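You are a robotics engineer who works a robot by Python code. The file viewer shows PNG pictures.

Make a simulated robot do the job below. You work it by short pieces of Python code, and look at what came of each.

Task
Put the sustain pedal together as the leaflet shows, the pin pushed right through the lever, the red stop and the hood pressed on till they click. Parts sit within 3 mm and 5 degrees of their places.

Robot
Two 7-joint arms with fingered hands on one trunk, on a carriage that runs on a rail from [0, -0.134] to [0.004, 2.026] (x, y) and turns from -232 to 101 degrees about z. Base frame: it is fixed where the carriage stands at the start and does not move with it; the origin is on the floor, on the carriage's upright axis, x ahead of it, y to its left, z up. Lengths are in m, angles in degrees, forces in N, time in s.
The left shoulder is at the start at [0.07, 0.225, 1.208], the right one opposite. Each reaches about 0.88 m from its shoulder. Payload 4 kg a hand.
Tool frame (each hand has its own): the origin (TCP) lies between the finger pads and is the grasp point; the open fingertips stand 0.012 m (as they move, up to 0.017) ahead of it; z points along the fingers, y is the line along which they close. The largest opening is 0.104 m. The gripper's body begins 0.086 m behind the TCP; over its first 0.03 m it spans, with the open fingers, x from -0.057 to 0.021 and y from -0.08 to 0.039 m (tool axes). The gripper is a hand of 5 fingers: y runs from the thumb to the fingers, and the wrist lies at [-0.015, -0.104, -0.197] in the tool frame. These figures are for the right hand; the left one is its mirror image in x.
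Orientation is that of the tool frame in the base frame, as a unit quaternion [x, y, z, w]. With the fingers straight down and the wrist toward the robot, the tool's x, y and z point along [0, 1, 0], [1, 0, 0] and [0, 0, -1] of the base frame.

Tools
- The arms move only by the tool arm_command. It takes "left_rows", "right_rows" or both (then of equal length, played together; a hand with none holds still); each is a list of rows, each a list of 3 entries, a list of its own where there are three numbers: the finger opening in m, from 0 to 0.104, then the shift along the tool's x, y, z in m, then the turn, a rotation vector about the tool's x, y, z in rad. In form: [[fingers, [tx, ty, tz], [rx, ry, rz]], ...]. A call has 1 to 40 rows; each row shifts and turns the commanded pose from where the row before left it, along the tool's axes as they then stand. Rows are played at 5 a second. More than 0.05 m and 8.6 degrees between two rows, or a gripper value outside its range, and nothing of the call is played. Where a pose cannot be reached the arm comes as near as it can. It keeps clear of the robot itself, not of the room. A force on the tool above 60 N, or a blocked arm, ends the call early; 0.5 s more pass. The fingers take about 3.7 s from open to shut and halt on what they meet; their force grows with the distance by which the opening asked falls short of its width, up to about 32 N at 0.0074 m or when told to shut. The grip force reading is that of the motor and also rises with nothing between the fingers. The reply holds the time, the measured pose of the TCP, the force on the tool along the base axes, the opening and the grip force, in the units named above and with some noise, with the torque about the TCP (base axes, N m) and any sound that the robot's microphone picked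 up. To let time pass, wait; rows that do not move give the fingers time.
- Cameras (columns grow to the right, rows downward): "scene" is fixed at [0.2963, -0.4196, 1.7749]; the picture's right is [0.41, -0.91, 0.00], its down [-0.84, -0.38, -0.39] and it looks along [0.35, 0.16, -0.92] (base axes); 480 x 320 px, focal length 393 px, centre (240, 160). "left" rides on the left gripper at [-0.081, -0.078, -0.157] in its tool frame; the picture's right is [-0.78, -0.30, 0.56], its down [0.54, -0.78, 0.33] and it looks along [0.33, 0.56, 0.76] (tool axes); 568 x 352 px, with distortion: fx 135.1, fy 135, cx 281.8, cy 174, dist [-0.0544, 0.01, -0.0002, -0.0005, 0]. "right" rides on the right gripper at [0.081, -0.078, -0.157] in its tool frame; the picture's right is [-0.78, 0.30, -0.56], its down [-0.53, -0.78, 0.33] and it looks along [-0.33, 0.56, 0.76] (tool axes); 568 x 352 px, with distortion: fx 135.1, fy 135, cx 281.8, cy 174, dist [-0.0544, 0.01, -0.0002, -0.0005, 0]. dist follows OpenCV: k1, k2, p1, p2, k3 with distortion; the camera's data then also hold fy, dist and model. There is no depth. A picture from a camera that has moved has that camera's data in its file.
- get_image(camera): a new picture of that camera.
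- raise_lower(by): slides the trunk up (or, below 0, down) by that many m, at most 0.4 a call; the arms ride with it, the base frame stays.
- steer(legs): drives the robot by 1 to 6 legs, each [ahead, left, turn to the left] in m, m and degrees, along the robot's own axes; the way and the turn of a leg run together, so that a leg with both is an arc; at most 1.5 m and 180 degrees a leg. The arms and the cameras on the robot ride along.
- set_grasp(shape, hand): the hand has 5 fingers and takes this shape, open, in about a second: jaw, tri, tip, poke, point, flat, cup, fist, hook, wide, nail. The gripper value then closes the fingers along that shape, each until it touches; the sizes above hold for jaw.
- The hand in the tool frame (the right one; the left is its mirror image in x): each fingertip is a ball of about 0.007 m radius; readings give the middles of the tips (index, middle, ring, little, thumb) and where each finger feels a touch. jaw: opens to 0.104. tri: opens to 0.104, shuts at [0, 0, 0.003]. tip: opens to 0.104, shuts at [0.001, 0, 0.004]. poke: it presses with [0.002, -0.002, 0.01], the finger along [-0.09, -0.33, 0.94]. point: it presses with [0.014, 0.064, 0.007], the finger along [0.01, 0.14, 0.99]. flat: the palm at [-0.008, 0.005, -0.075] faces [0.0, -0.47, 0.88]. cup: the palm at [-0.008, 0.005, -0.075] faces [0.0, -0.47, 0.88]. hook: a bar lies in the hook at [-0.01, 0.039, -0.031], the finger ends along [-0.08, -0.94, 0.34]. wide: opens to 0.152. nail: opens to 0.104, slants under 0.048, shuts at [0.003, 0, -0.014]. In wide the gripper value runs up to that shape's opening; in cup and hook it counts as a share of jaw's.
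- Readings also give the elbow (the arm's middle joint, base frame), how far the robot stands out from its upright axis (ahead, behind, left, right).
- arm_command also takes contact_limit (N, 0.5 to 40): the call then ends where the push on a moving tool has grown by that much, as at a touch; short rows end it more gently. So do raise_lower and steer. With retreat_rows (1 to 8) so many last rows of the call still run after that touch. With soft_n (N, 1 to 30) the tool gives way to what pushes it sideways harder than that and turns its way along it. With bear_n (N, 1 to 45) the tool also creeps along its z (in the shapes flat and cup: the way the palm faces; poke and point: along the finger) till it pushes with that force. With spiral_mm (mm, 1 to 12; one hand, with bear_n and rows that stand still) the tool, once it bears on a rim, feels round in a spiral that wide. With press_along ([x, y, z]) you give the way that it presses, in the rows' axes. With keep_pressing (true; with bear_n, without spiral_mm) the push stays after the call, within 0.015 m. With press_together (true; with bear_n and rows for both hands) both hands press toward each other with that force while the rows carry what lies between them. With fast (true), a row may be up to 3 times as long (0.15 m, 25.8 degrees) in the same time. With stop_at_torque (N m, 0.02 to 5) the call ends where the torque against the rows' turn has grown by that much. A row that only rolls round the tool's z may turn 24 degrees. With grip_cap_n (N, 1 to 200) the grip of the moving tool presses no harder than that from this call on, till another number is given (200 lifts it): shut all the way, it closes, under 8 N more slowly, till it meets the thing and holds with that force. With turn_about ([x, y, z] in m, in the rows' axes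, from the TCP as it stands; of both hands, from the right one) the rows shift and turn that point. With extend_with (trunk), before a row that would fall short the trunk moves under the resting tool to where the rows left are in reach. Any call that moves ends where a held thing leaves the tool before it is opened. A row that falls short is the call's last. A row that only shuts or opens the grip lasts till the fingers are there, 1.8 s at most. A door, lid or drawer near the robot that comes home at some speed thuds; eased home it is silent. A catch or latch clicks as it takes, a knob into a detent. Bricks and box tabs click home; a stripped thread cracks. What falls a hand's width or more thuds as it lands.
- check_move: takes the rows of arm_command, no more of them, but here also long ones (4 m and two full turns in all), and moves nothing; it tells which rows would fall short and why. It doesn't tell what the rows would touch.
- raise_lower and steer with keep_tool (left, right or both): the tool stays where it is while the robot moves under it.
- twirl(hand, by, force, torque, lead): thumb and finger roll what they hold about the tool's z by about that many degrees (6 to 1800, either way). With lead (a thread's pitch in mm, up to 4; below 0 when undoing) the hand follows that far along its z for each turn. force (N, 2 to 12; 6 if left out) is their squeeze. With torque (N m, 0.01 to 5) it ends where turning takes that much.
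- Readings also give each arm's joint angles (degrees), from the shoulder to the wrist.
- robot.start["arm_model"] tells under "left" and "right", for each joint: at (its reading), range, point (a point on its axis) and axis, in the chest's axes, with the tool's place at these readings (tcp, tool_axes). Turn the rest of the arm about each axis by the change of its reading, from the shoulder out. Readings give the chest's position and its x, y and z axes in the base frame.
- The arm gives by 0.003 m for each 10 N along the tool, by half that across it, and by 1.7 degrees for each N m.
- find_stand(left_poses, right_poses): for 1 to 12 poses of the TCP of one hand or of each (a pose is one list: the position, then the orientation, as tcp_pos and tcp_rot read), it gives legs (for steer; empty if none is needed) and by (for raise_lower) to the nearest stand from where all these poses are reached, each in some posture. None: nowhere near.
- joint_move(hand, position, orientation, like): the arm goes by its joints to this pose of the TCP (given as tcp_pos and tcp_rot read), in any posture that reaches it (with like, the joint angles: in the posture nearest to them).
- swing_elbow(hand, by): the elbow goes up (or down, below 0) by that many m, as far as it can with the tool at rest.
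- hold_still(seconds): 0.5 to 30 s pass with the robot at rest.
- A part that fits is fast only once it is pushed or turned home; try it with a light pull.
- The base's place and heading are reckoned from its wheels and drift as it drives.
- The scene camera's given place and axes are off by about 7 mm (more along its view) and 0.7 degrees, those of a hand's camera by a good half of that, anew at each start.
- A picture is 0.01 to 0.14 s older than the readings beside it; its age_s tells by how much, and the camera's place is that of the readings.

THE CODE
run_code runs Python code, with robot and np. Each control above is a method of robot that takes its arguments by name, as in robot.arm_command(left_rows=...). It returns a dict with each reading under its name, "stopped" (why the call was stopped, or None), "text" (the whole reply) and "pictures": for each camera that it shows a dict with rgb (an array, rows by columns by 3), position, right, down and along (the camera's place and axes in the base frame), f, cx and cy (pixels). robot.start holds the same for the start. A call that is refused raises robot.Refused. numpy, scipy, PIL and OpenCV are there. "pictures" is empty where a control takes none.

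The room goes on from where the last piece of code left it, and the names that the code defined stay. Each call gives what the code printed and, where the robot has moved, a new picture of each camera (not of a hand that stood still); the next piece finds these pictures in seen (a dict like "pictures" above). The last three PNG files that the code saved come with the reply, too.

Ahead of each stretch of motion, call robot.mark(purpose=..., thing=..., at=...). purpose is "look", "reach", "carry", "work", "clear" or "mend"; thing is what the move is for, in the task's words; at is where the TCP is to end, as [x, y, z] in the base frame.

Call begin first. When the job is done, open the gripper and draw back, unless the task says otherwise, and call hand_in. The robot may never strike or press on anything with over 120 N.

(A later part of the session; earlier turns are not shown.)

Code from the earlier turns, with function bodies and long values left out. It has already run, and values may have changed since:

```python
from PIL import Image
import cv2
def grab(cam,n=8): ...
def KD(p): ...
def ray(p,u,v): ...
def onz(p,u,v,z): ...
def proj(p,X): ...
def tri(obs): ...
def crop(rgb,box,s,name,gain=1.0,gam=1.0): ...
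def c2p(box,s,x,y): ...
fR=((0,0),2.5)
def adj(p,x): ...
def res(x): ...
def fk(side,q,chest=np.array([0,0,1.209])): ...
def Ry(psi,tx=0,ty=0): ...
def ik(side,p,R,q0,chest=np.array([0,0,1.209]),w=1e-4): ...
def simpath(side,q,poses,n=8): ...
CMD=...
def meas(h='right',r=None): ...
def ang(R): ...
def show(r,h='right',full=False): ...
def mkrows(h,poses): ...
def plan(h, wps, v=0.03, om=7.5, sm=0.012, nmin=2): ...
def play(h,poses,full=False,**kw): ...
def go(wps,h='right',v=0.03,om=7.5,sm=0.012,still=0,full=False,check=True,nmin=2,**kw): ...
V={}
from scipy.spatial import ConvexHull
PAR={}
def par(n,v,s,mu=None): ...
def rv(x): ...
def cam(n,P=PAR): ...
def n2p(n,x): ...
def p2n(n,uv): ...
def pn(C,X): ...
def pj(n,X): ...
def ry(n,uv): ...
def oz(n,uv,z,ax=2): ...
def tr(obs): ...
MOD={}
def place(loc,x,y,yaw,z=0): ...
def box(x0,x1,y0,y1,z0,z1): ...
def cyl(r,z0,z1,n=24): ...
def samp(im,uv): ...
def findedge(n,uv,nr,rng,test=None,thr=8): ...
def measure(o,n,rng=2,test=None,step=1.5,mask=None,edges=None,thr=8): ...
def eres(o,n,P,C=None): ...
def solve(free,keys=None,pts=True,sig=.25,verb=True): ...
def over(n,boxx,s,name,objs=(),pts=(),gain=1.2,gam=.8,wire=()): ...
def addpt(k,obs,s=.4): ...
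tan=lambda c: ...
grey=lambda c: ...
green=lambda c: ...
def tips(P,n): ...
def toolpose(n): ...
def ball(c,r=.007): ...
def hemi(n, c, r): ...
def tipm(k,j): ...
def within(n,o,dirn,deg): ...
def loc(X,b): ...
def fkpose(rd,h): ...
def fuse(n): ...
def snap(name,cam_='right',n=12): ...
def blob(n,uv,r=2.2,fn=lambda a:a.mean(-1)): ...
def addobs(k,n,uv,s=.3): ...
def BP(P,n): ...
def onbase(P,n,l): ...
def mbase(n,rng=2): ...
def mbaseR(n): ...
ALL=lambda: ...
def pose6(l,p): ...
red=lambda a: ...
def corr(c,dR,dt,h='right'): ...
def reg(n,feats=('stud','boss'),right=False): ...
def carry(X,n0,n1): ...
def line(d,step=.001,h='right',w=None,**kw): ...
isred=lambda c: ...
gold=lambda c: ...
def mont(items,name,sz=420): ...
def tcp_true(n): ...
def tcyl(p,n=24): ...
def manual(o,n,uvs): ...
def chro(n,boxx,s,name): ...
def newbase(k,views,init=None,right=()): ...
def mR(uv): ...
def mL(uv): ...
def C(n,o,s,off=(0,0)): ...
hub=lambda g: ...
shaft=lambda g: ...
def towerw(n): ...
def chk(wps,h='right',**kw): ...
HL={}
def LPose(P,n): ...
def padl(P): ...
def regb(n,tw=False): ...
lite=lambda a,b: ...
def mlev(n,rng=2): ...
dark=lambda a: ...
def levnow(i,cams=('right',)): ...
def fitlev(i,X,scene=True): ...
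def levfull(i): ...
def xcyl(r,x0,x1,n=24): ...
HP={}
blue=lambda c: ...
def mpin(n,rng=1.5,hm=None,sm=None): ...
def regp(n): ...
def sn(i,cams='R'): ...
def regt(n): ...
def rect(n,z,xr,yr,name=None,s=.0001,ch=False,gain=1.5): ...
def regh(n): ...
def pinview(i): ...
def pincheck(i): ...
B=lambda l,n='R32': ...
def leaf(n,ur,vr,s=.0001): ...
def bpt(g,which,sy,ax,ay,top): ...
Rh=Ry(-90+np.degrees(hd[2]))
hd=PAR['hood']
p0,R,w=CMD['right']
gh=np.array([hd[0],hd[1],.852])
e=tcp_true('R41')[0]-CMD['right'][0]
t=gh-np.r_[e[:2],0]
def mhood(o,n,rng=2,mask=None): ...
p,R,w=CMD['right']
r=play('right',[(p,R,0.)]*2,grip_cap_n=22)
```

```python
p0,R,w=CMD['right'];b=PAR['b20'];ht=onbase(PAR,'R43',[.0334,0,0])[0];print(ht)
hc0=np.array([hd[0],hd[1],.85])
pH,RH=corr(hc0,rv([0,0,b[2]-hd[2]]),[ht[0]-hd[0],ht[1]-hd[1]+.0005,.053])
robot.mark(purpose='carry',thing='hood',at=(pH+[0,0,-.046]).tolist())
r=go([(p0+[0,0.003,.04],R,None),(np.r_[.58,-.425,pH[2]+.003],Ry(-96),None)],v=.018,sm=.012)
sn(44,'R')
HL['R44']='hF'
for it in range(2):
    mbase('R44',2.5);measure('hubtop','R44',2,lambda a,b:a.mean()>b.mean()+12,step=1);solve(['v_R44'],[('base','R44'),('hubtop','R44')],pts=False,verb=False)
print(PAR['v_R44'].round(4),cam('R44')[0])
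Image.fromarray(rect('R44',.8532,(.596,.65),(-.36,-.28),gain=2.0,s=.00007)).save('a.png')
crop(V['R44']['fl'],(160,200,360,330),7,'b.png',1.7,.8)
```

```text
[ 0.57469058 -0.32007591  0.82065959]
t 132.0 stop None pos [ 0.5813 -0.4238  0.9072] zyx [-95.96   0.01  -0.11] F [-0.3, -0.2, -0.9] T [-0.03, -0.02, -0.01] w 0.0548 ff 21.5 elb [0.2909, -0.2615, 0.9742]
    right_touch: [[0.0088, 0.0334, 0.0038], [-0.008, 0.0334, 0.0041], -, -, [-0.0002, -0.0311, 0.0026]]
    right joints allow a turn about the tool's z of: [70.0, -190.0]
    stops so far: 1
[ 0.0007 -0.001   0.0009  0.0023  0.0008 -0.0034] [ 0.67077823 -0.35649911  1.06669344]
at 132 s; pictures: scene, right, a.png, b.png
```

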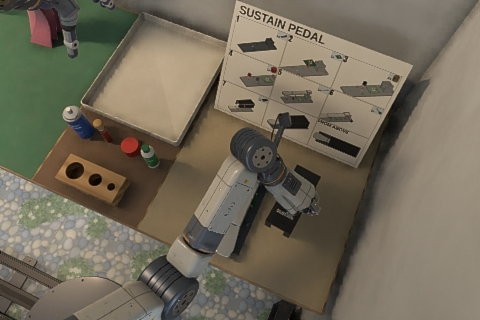

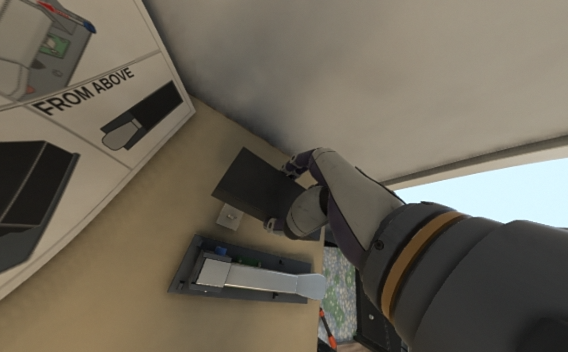

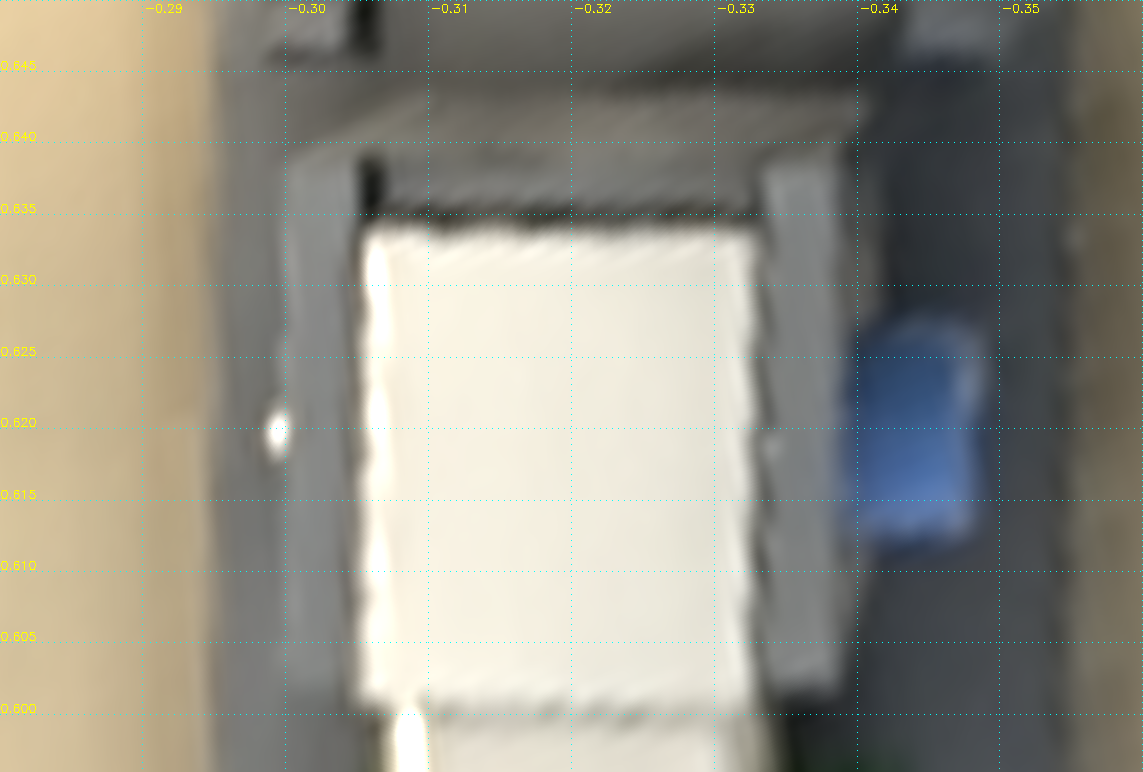

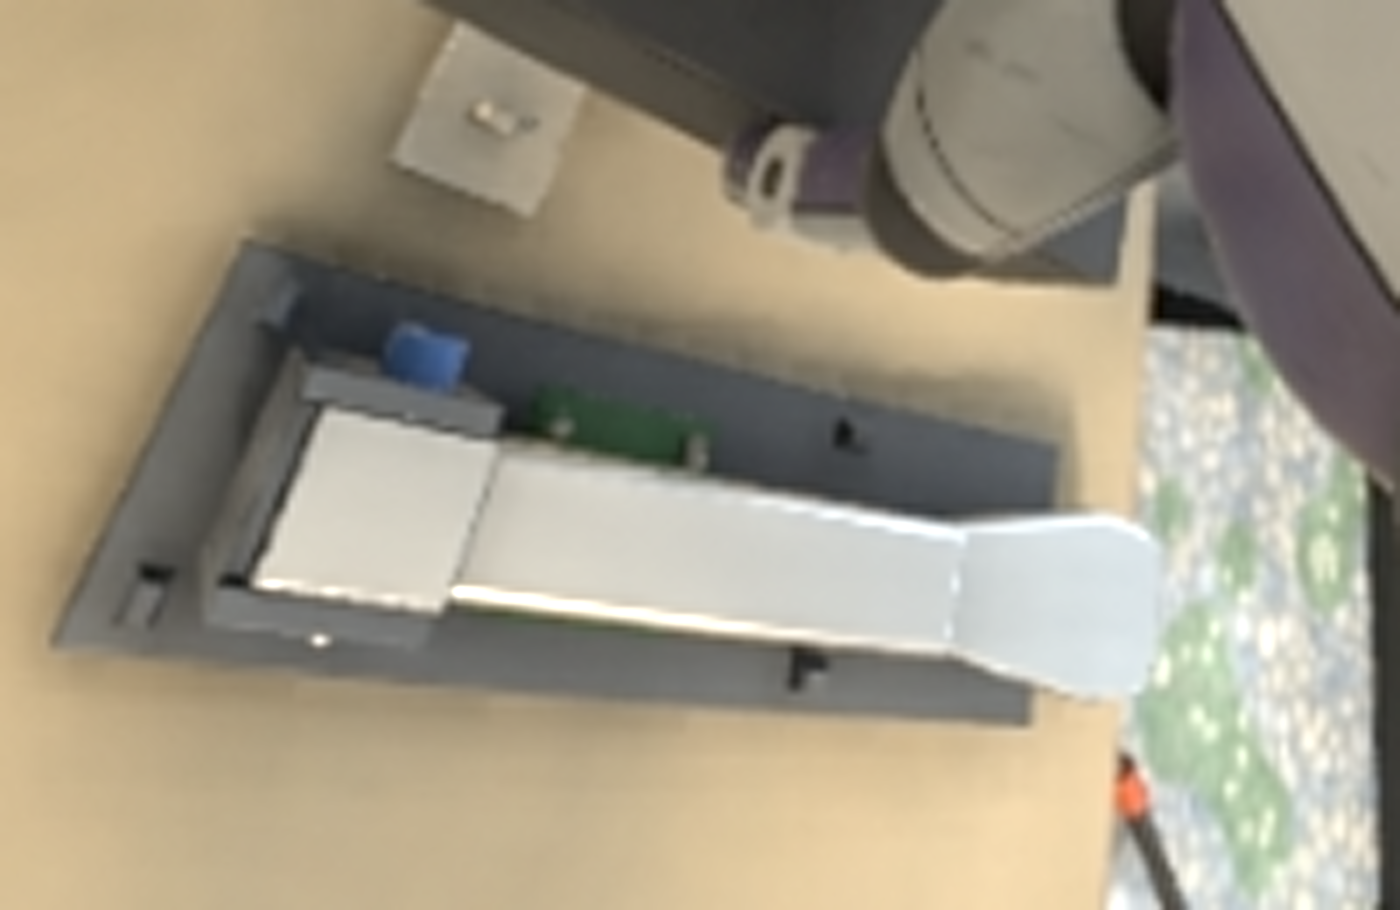

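```python
r=go([(pH+[0,0,.002],RH,None),(pH+[0,0,-.002],RH,None)],v=.016,sm=.003)
sn(45,'RLS');print(r['right_joint angles'])
HH={}
MOD['hh']=lambda P,n:pose6(box(-P['hood'][3]/2,P['hood'][3]/2,-P['hood'][4]/2,P['hood'][4]/2,0,P['hood'][5]),P[HH[n]])
def inside(n,X):
    h=pj(n,X);h=h[ConvexHull(h).vertices].astype(np.float32)
    return lambda uv:cv2.pointPolygonTest(h,(float(uv[0]),float(uv[1])),True)
def mbase2(n,Xh,rng=2):
    X=MOD['base'](PAR,n);ins=inside(n,Xh)
    def mk(uv): return ins(uv)<-3 and (n[0]=='S' or loc(oz(n,uv,X[4,2]),BP(PAR,n))[1]>-.030) and not(n[0]=='R' and 262<uv[0]<305 and uv[1]<243)
    return measure('base',n,rng,lambda a,b:grey(a) and tan(b) and a.mean()<110,mask=mk,step=1)
def hoodfit(i,cams='RS'):
    n='R%d'%i;Xc=carry(pose6([[0,0,0],[.1,0,0]],np.r_[hd[:2],PAR['zt'][0],hd[2],0,0]),'R42',n);Xh=carry(MOD['hood'](PAR,0),'R42',n)
    for it in range(2):mbase2(n,Xh);solve(['v_'+n],[('base',n)],pts=False,verb=False)
    Xc=carry(pose6([[0,0,0],[.1,0,0]],np.r_[hd[:2],PAR['zt'][0],hd[2],0,0]),'R42',n);d=Xc[1]-Xc[0]
    k='H%d'%i;par(k,np.r_[Xc[0],np.arctan2(d[1],d[0]),0,0],[.001,.001,.0007,.01,.01,.01]);print(PAR['v_'+n].round(4),'carried',PAR[k].round(4))
    vs=[c+str(i) for c in cams]
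    for m in vs:HH[m]=k
    for it in range(3):
        for m in vs:measure('hh',m,2,lambda a,b:a.max()<75 and b.mean()>a.mean()*1.2,thr=4,step=1.2,mask=(lambda uv:uv[0]<260 or(uv[1]<192 and uv[0]<280) or(uv[0]>308 and uv[1]>228)) if m[0]=='R' else None)
        solve([k],[('hh',m) for m in vs],pts=False,sig=.35,verb=it==2)
    print('target',ht.round(4),PAR['b20'][2])
    over(n,(170,125,340,275),8,'a.png',['hh','base'],gain=1.9)
    if 'S' in cams:over('S%d'%i,(205,150,295,265),10,'b.png',['hh','base'],gain=1.8)
hoodfit(45)
```

```text
t 134.1 stop None pos [ 0.572  -0.3191  0.9019] zyx [-90.23  -0.23  -0.23] F [0.3, -0.5, -0.6] T [-0.01, 0.01, 0.02] w 0.0548 ff 21.7 elb [0.2772, -0.2078, 0.9442]
    right_touch: [[0.009, 0.0329, 0.0038], [-0.0078, 0.0333, 0.0045], -, -, [0.0002, -0.0298, 0.0035]]
    right joints allow a turn about the tool's z of: [110.0, -270.0]
    stops so far: 1
[34.7, 9.0, 0.5, 87.8, -33.4, -115.0, 68.3]
[ 0.0012 -0.0001  0.0006 -0.0004 -0.0012 -0.0006] carried [ 0.5739 -0.3207  0.8717 -0.0087  0.      0.    ]
H45 [ 0.5741 -0.3196  0.8721  0.0001 -0.0047  0.0128] +- [0.0001 0.0002 0.0002 0.0023 0.0042 0.0071]
target [ 0.5747 -0.3201  0.8207] -0.001925654301001322
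at 134 s; pictures: scene, right, a.png, b.png
```

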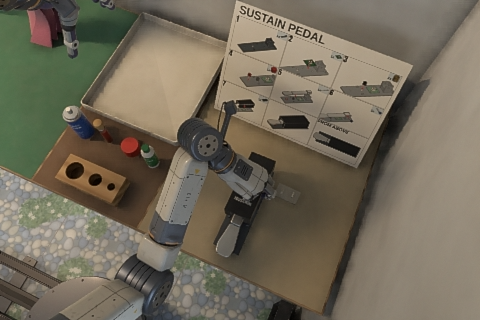

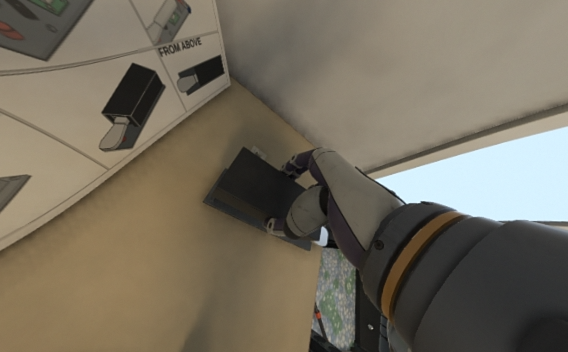

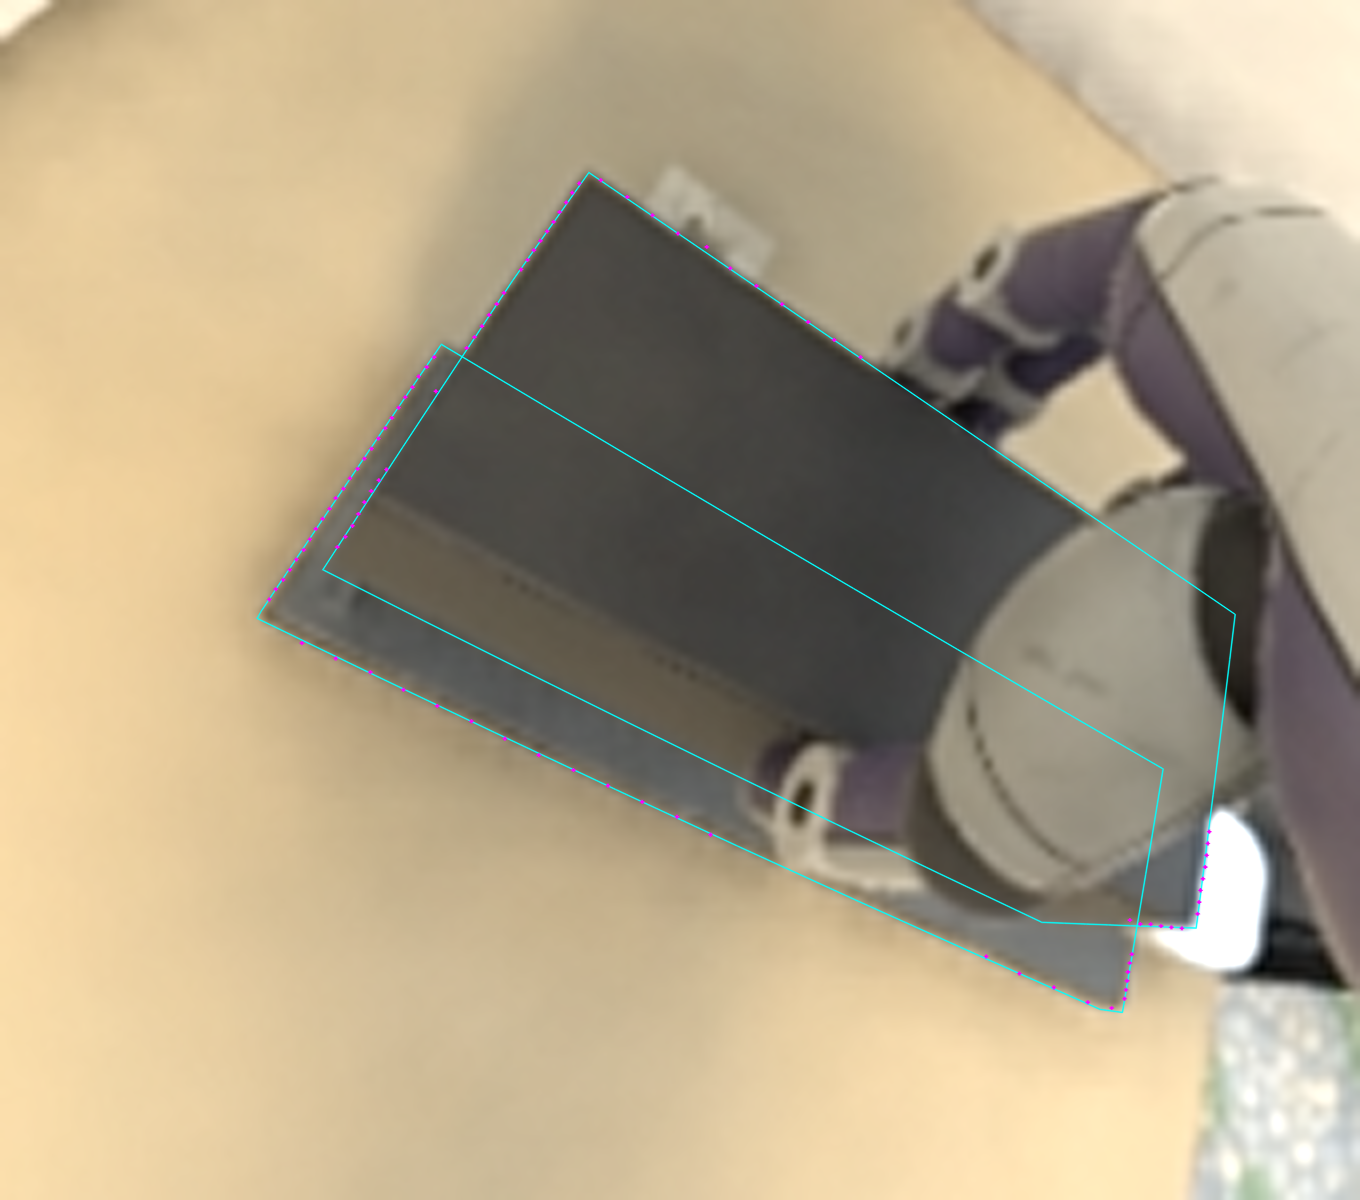

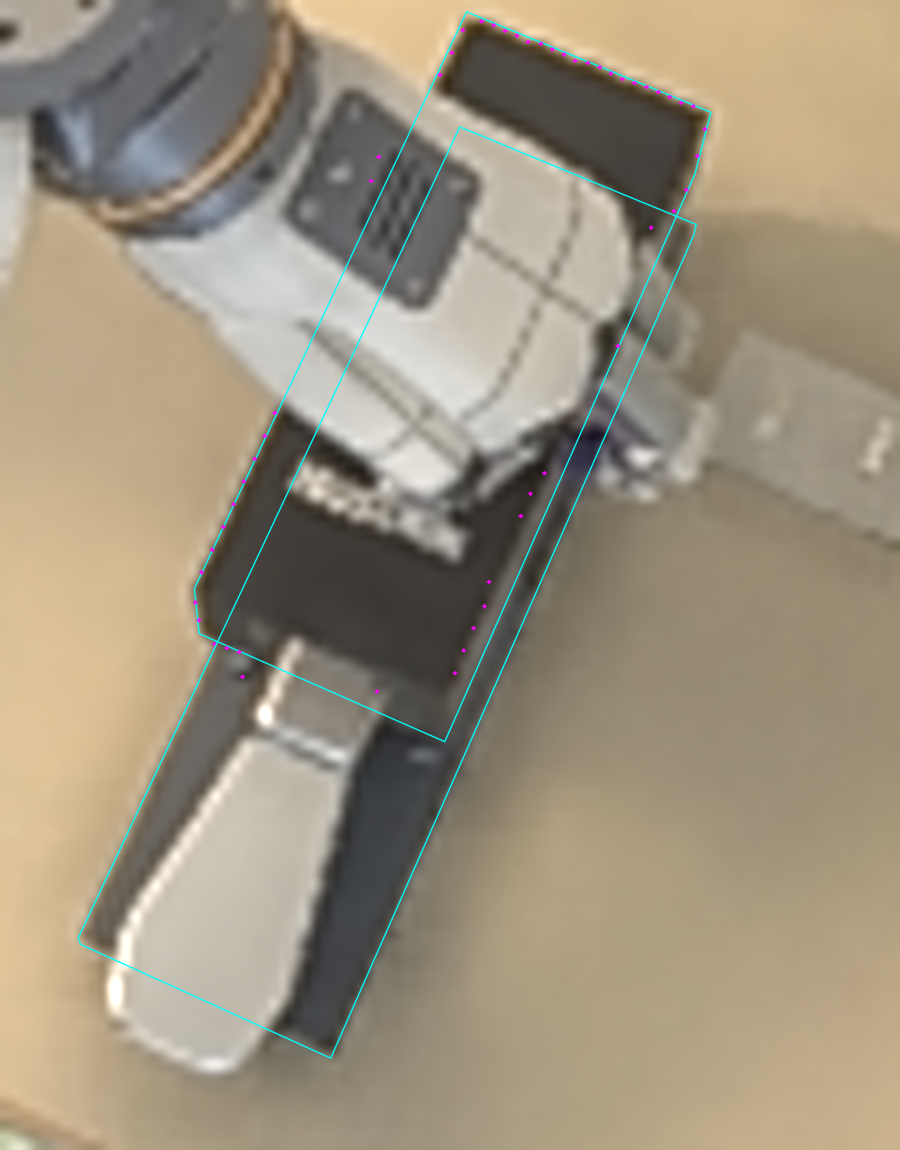

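```python
p0,R,w=CMD['right']
r=go([(p0+[.0006,-.001,-.005],R,None),(p0+[.0006,-.001,-.035],R,None)],v=.004,sm=.002,contact_limit=2.5)
sn(46,'RS');hoodfit(46)
```

```text
t 136.5 stop None pos [ 0.5748 -0.3208  0.8684] zyx [-90.23  -0.11  -0.11] F [-0.1, 0.2, -1.0] T [-0.01, -0.01, 0.0] w 0.0539 ff 22.2 elb [0.2703, -0.2, 0.9357]
    right_touch: [[0.0094, 0.033, 0.0038], [-0.0093, 0.033, 0.0039], -, -, [-0.0007, -0.0311, 0.0033]]
    right joints allow a turn about the tool's z of: [110.0, -260.0]
    stops so far: 1
[ 0.0004 -0.0002 -0.0001 -0.0003 -0.001  -0.0016] carried [ 0.5749 -0.322   0.8373 -0.0087  0.      0.    ]
H46 [ 0.5747 -0.3214  0.8375  0.003  -0.0001  0.0028] +- [0.0001 0.0002 0.0002 0.0027 0.0047 0.0073]
target [ 0.5747 -0.3201  0.8207] -0.001925654301001322
at 137 s; pictures: scene, right, a.png, b.png
```

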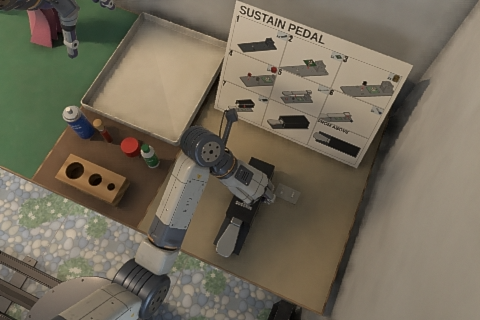

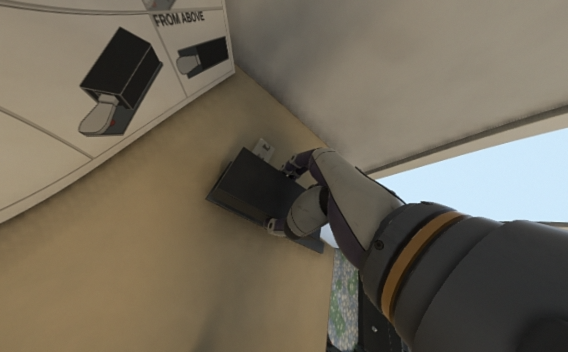

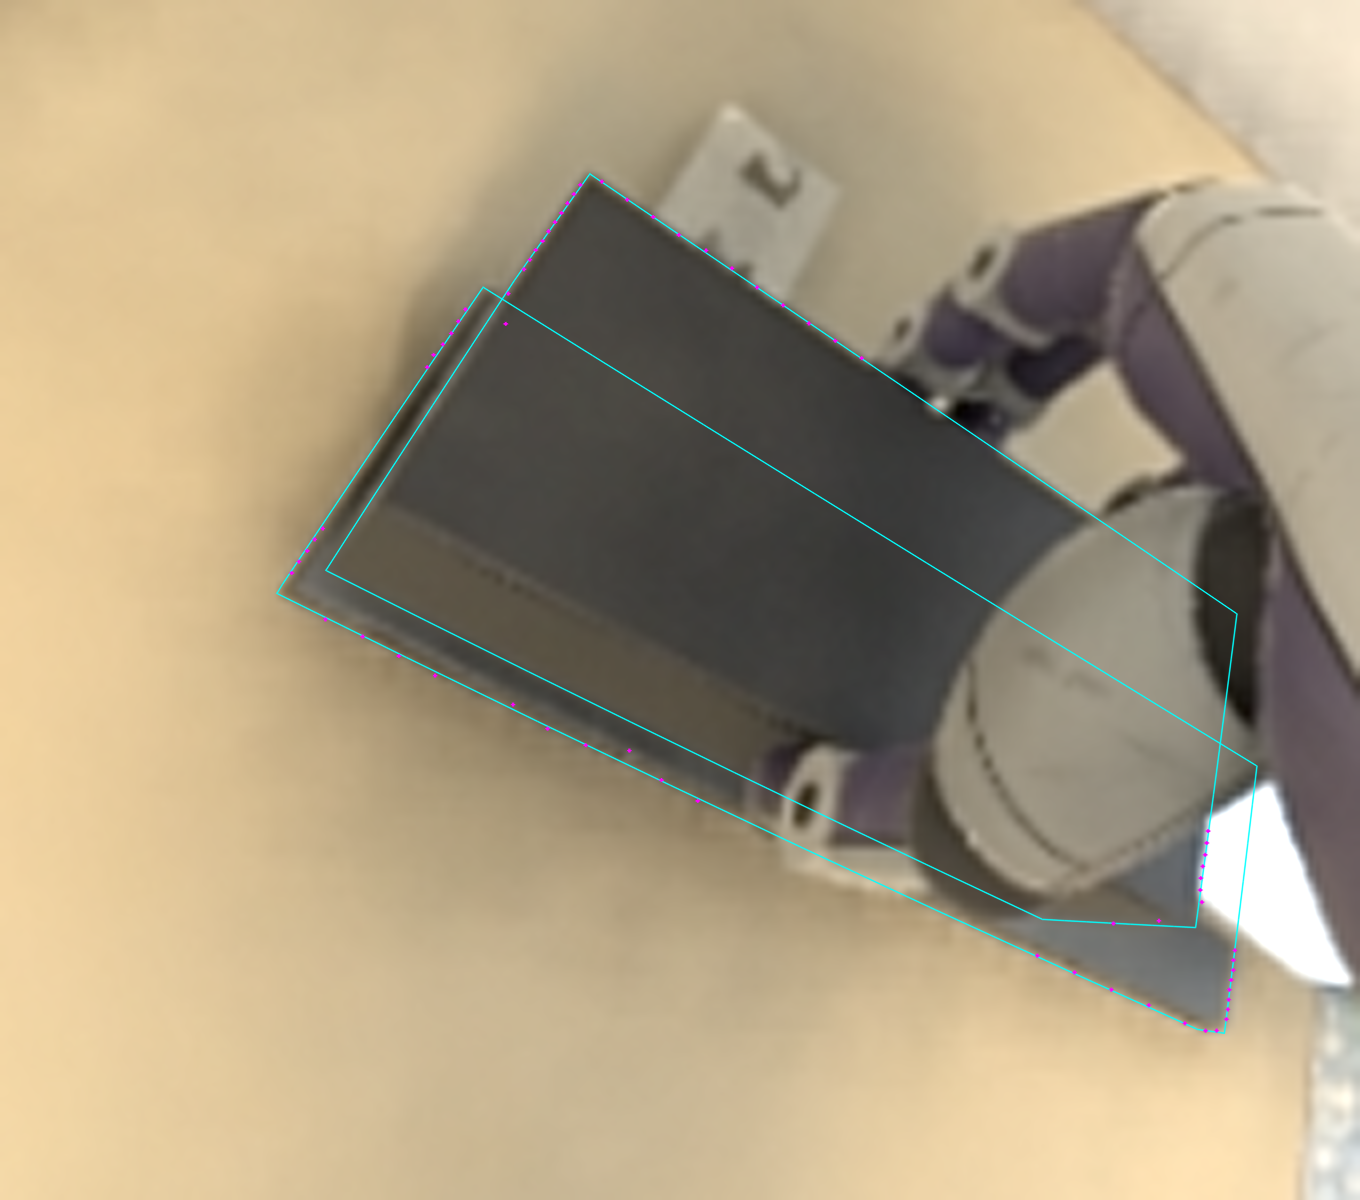

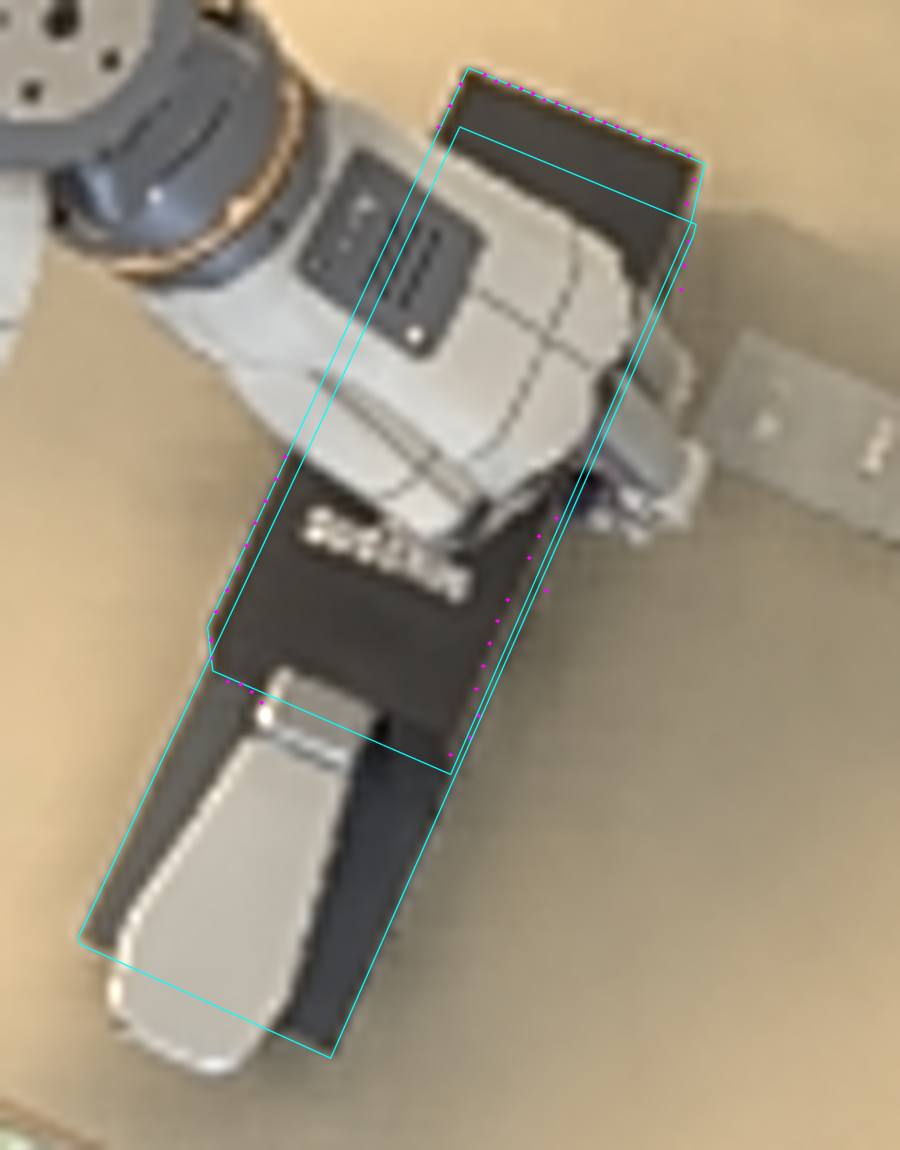

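```python
p0,R,w=CMD['right']
poses=[(p0+[0,.0012,-z],R,0.) for z in np.arange(.001,.0141,.001)]
r=play('right',poses,contact_limit=4)
if r['stopped']:CMD['right']=[np.r_[poses[0][0][:2],(meas()[0][2]+fkpose(r,'right')[0][2])/2],R,0.]
sn(47,'RS');hoodfit(47)
```

```text
t 139.2 stop stopped in row 11 (right hand): the force on the tool changed by as much as was asked; the commanded pose now lies on the row's line, as far along as the tool got pos [ 0.5744 -0.3197  0.8604] zyx [-90.11   0.    -0.  ] F [2.4, -2.3, -0.9] T [0.02, 0.0, 0.03] w 0.0543 ff 22.3 elb [0.2652, -0.2011, 0.9315]
    right_touch: [[0.0083, 0.0326, 0.0036], [-0.0092, 0.0328, 0.0042], -, -, [-0.0005, -0.0312, 0.003]]
    right joints allow a turn about the tool's z of: [110.0, -260.0]
    heard: snap
    stops so far: 1
    stopped in row 11 (right hand): the force on the tool changed by as much as was asked; the commanded pose now lies on the row's line, as far along as the tool got
[ 0.0004  0.0004  0.0001  0.0005 -0.0004 -0.0009] carried [ 0.575  -0.3204  0.8292 -0.0065  0.      0.    ]
H47 [ 0.5744 -0.3203  0.8292  0.0024  0.002  -0.0051] +- [0.0001 0.0002 0.0002 0.0024 0.0044 0.0071]
target [ 0.5747 -0.3201  0.8207] -0.001925654301001322
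at 139 s; pictures: scene, right, a.png, b.png
```

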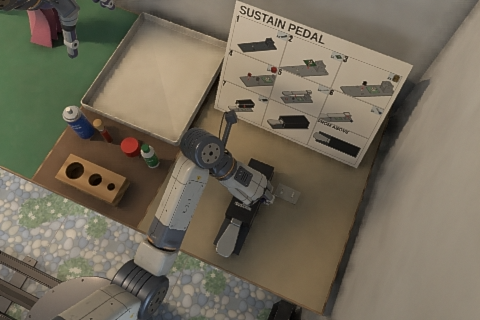

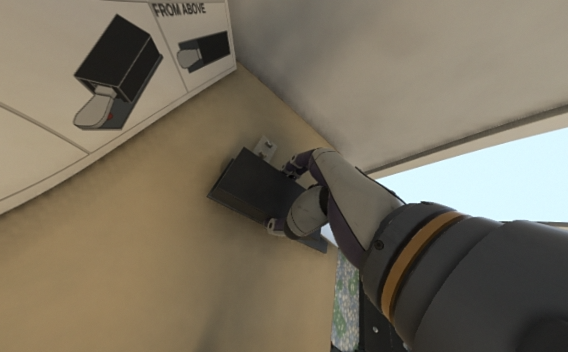

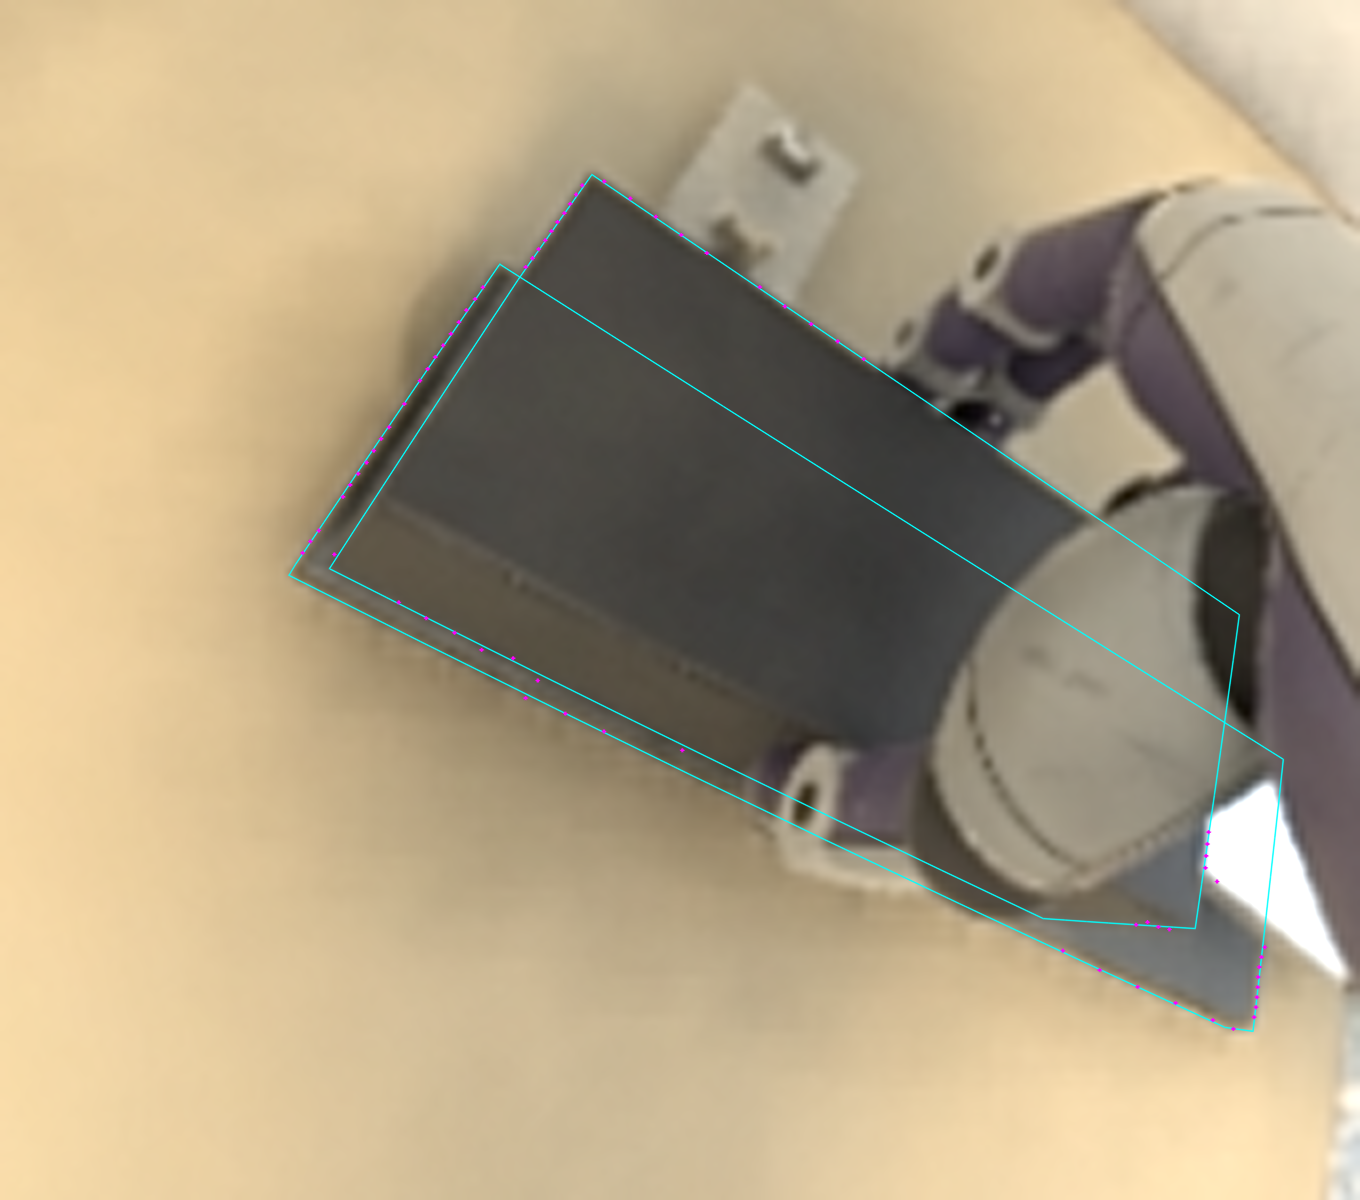

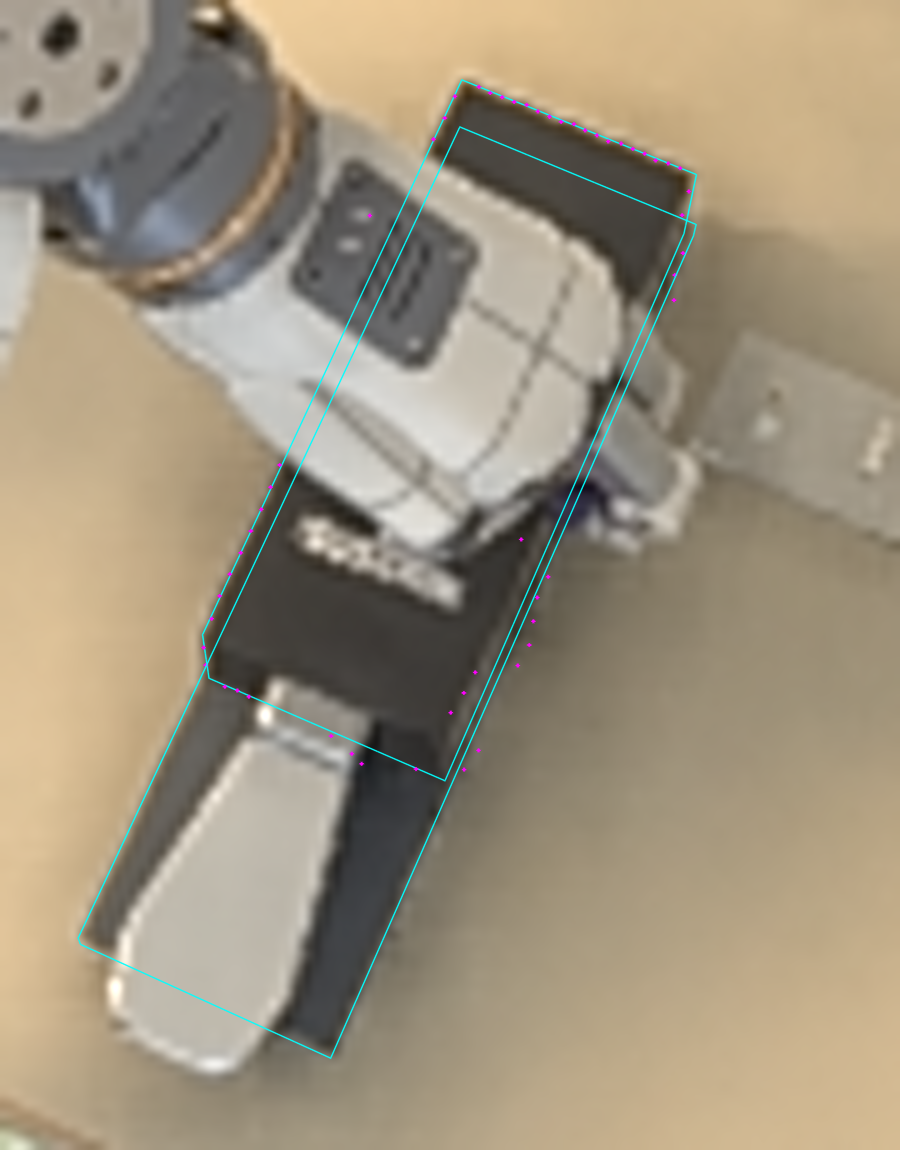

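```python
p0,R,w=CMD['right'];pz=p0.copy();print(p0)
robot.mark(purpose='work',thing='hood',at=(p0+[0,0,-.002]).tolist())
poses=[(p0+[.0004,-.0004,-z],R,0.) for z in np.arange(.001,.0081,.001)]
r=play('right',poses,contact_limit=16)
if r['stopped']:CMD['right']=[np.r_[poses[0][0][:2],(meas()[0][2]+fkpose(r,'right')[0][2])/2],R,0.]
sn(48,'RS');hoodfit(48)
r=line([0,0,.007],.001,contact_limit=4+max(0,r['right_force'][2]))
```

```text
[ 0.57307082 -0.32049901  0.86061668]
t 141.1 stop None pos [ 0.5752 -0.319   0.8598] zyx [-90.12  -0.46  -0.23] F [-1.2, 0.8, 12.7] T [0.06, 0.04, 0.06] w 0.0541 ff 21.6 elb [0.2627, -0.1999, 0.9339]
    right_touch: [[0.0078, 0.0331, 0.004], [-0.0098, 0.0329, 0.005], -, -, [-0.0013, -0.0309, 0.0032]]
    right joints allow a turn about the tool's z of: [110.0, -260.0]
    stops so far: 1
[-0.0001  0.0002  0.      0.0002  0.     -0.0006] carried [ 0.5756 -0.3204  0.8284 -0.0072  0.      0.    ]
H48 [ 0.5746 -0.3196  0.8289  0.0021  0.0015  0.005 ] +- [0.0001 0.0002 0.0002 0.0023 0.0045 0.0072]
target [ 0.5747 -0.3201  0.8207] -0.001925654301001322
t 142.7 stop None pos [ 0.5739 -0.32    0.8602] zyx [-90.     0.     0.11] F [0.5, -0.7, 0.0] T [0.05, -0.03, 0.07] w 0.0541 ff 22.1 elb [0.2627, -0.1999, 0.9339]
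    right_touch: [[0.0088, 0.0326, 0.0038], [-0.0091, 0.0329, 0.004], -, -, [-0.0004, -0.0304, 0.0033]]
    right joints allow a turn about the tool's z of: [110.0, -260.0]
    stops so far: 1
at 143 s; pictures: scene, a.png, b.png
```

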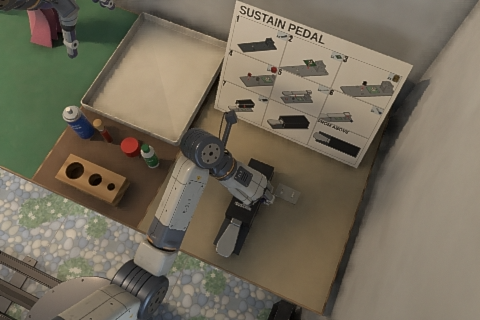

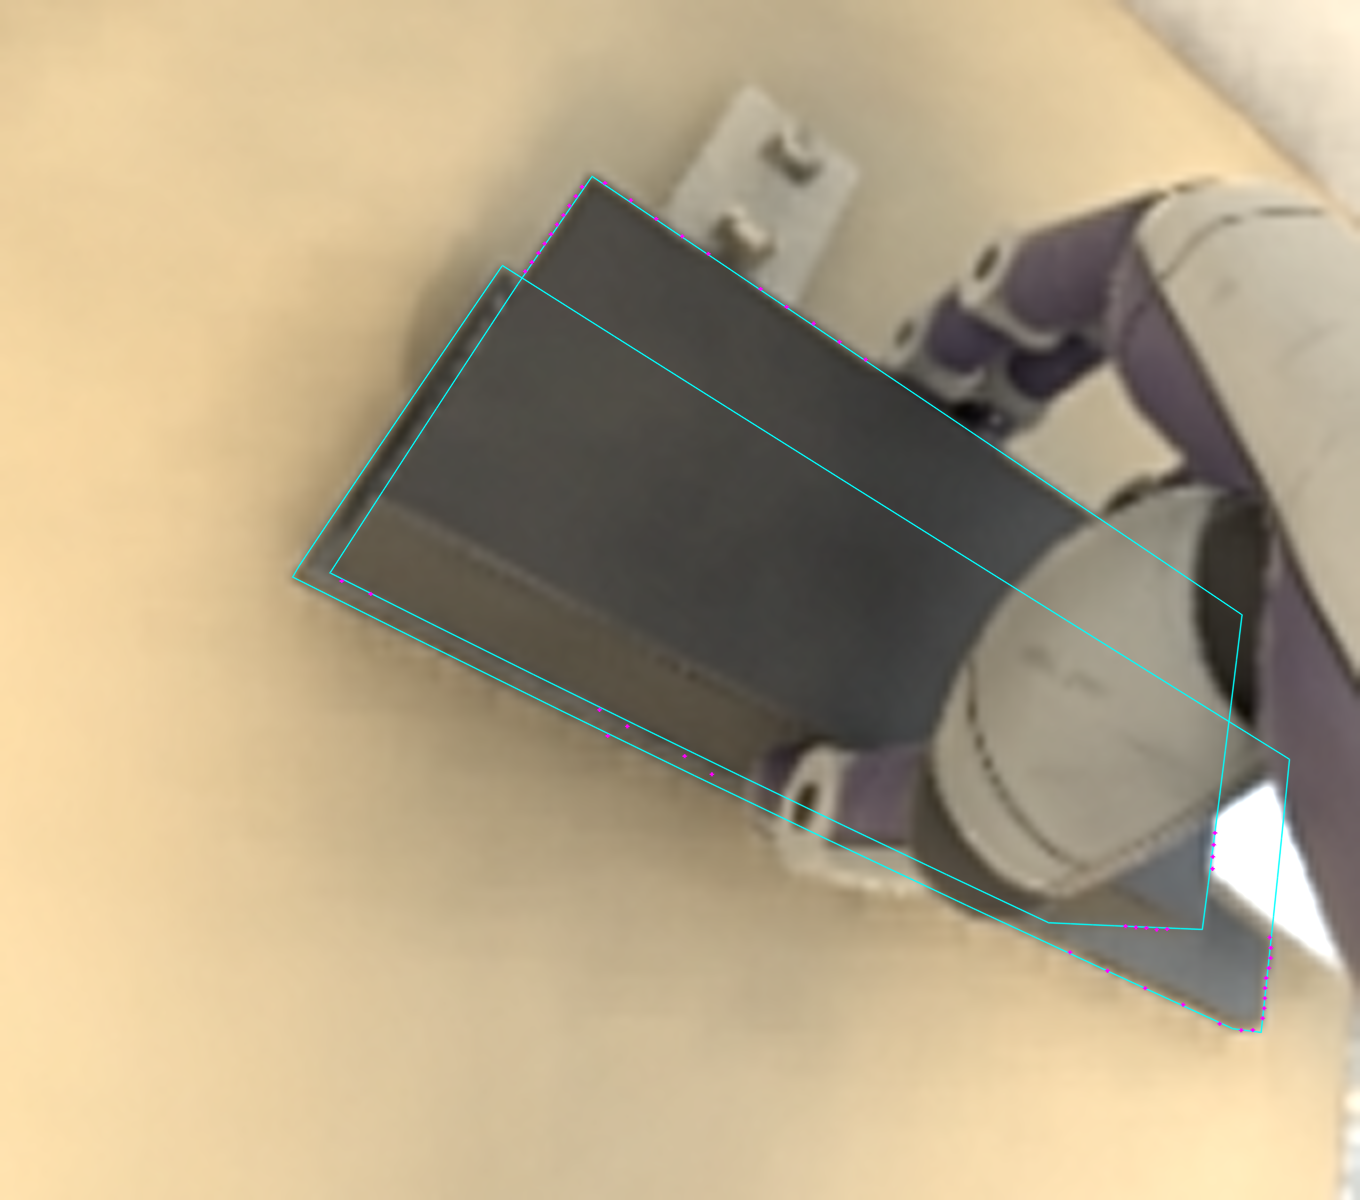

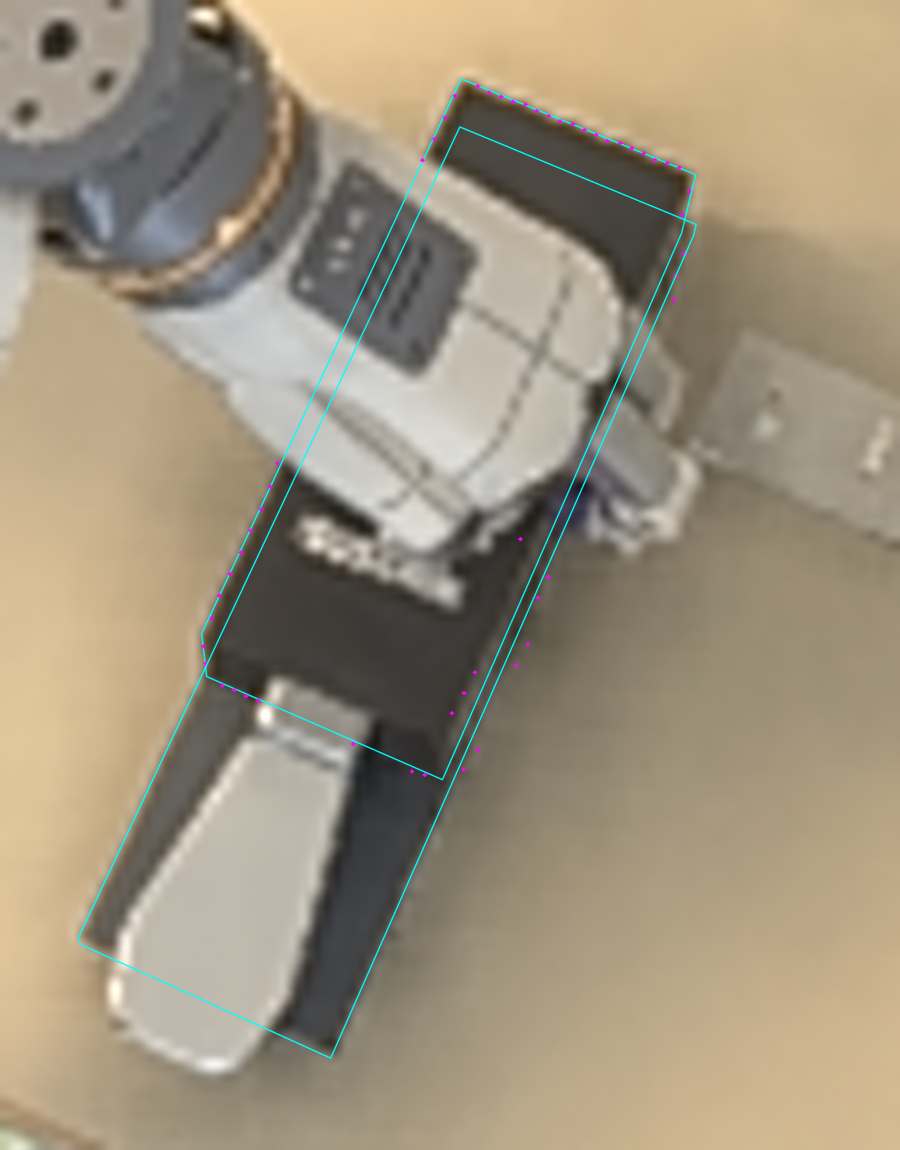

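```python
p0,R,w=CMD['right']
r=play('right',[(p0+[0,0,z],R,0.) for z in(.001,.002,.003,.003,.003,.003)])
```

```text
t 143.9 stop None pos [ 0.574  -0.3202  0.8607] zyx [-90.     0.11   0.11] F [-0.8, 0.1, -6.3] T [0.04, -0.01, 0.07] w 0.054 ff 22.3 elb [0.2627, -0.1999, 0.9339]
    left_mean force: [0.22, -0.04, 0.38]
    right_mean force: [-0.44, 0.56, -5.55]
    right_touch: [[0.0086, 0.0319, 0.0046], [-0.0084, 0.0327, 0.0043], -, -, [0.0, -0.0317, 0.0028]]
    right joints allow a turn about the tool's z of: [110.0, -260.0]
    stops so far: 1
at 144 s; pictures: scene
```

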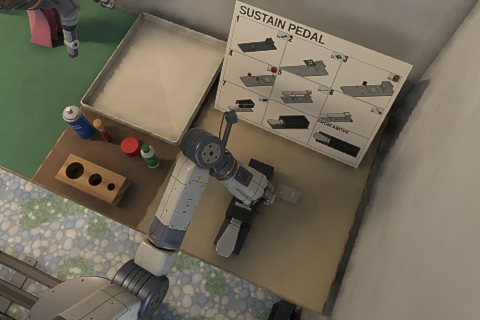

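```python
robot.mark(purpose='clear',thing='hood',at=[.55,-.26,.97])
r=play('right',[(p0+[0,0,.0003],R,0.),(p0+[0,0,.0003],R,.085)])
r=go([(p0+[0,0,.04],R,.1),([.55,-.26,.97],Ry(-55),.1)],v=.02,sm=.01)
sn(50,'RLS')
for n in('R50','L50','S50'):HH[n]='H48';HL[n]='hF'
over('S50',(185,125,365,285),7,'a.png',['hh','pad'],gain=1.4)
crop(V['R50']['fl'],(170,70,350,260),7,'b.png',1.7,.8)
crop(np.vstack([V['S0']['fl'],V['S50']['fl']]),(0,0,480,640),2,'c.png',1.3,.8)
```

```text
t 145.4 stop None pos [ 0.5741 -0.3195  0.8599] zyx [-90.23  -0.11  -0.11] F [0.6, 0.2, 0.9] T [-0.02, 0.03, 0.02] w 0.0872 ff 0.0 elb [0.2627, -0.1999, 0.9339]
    right joints allow a turn about the tool's z of: [110.0, -260.0]
    stops so far: 1
t 147.7 stop None pos [ 0.5493 -0.2594  0.969 ] zyx [-54.83   0.26  -0.32] F [-0.6, 1.2, 1.1] T [-0.02, -0.01, 0.0] w 0.0945 ff 0.0 elb [0.2618, -0.1901, 0.9307]
    right joints allow a turn about the tool's z of: [40.0, -250.0]
    stops so far: 1
at 148 s; pictures: scene, right, a.png, b.png, c.png
```

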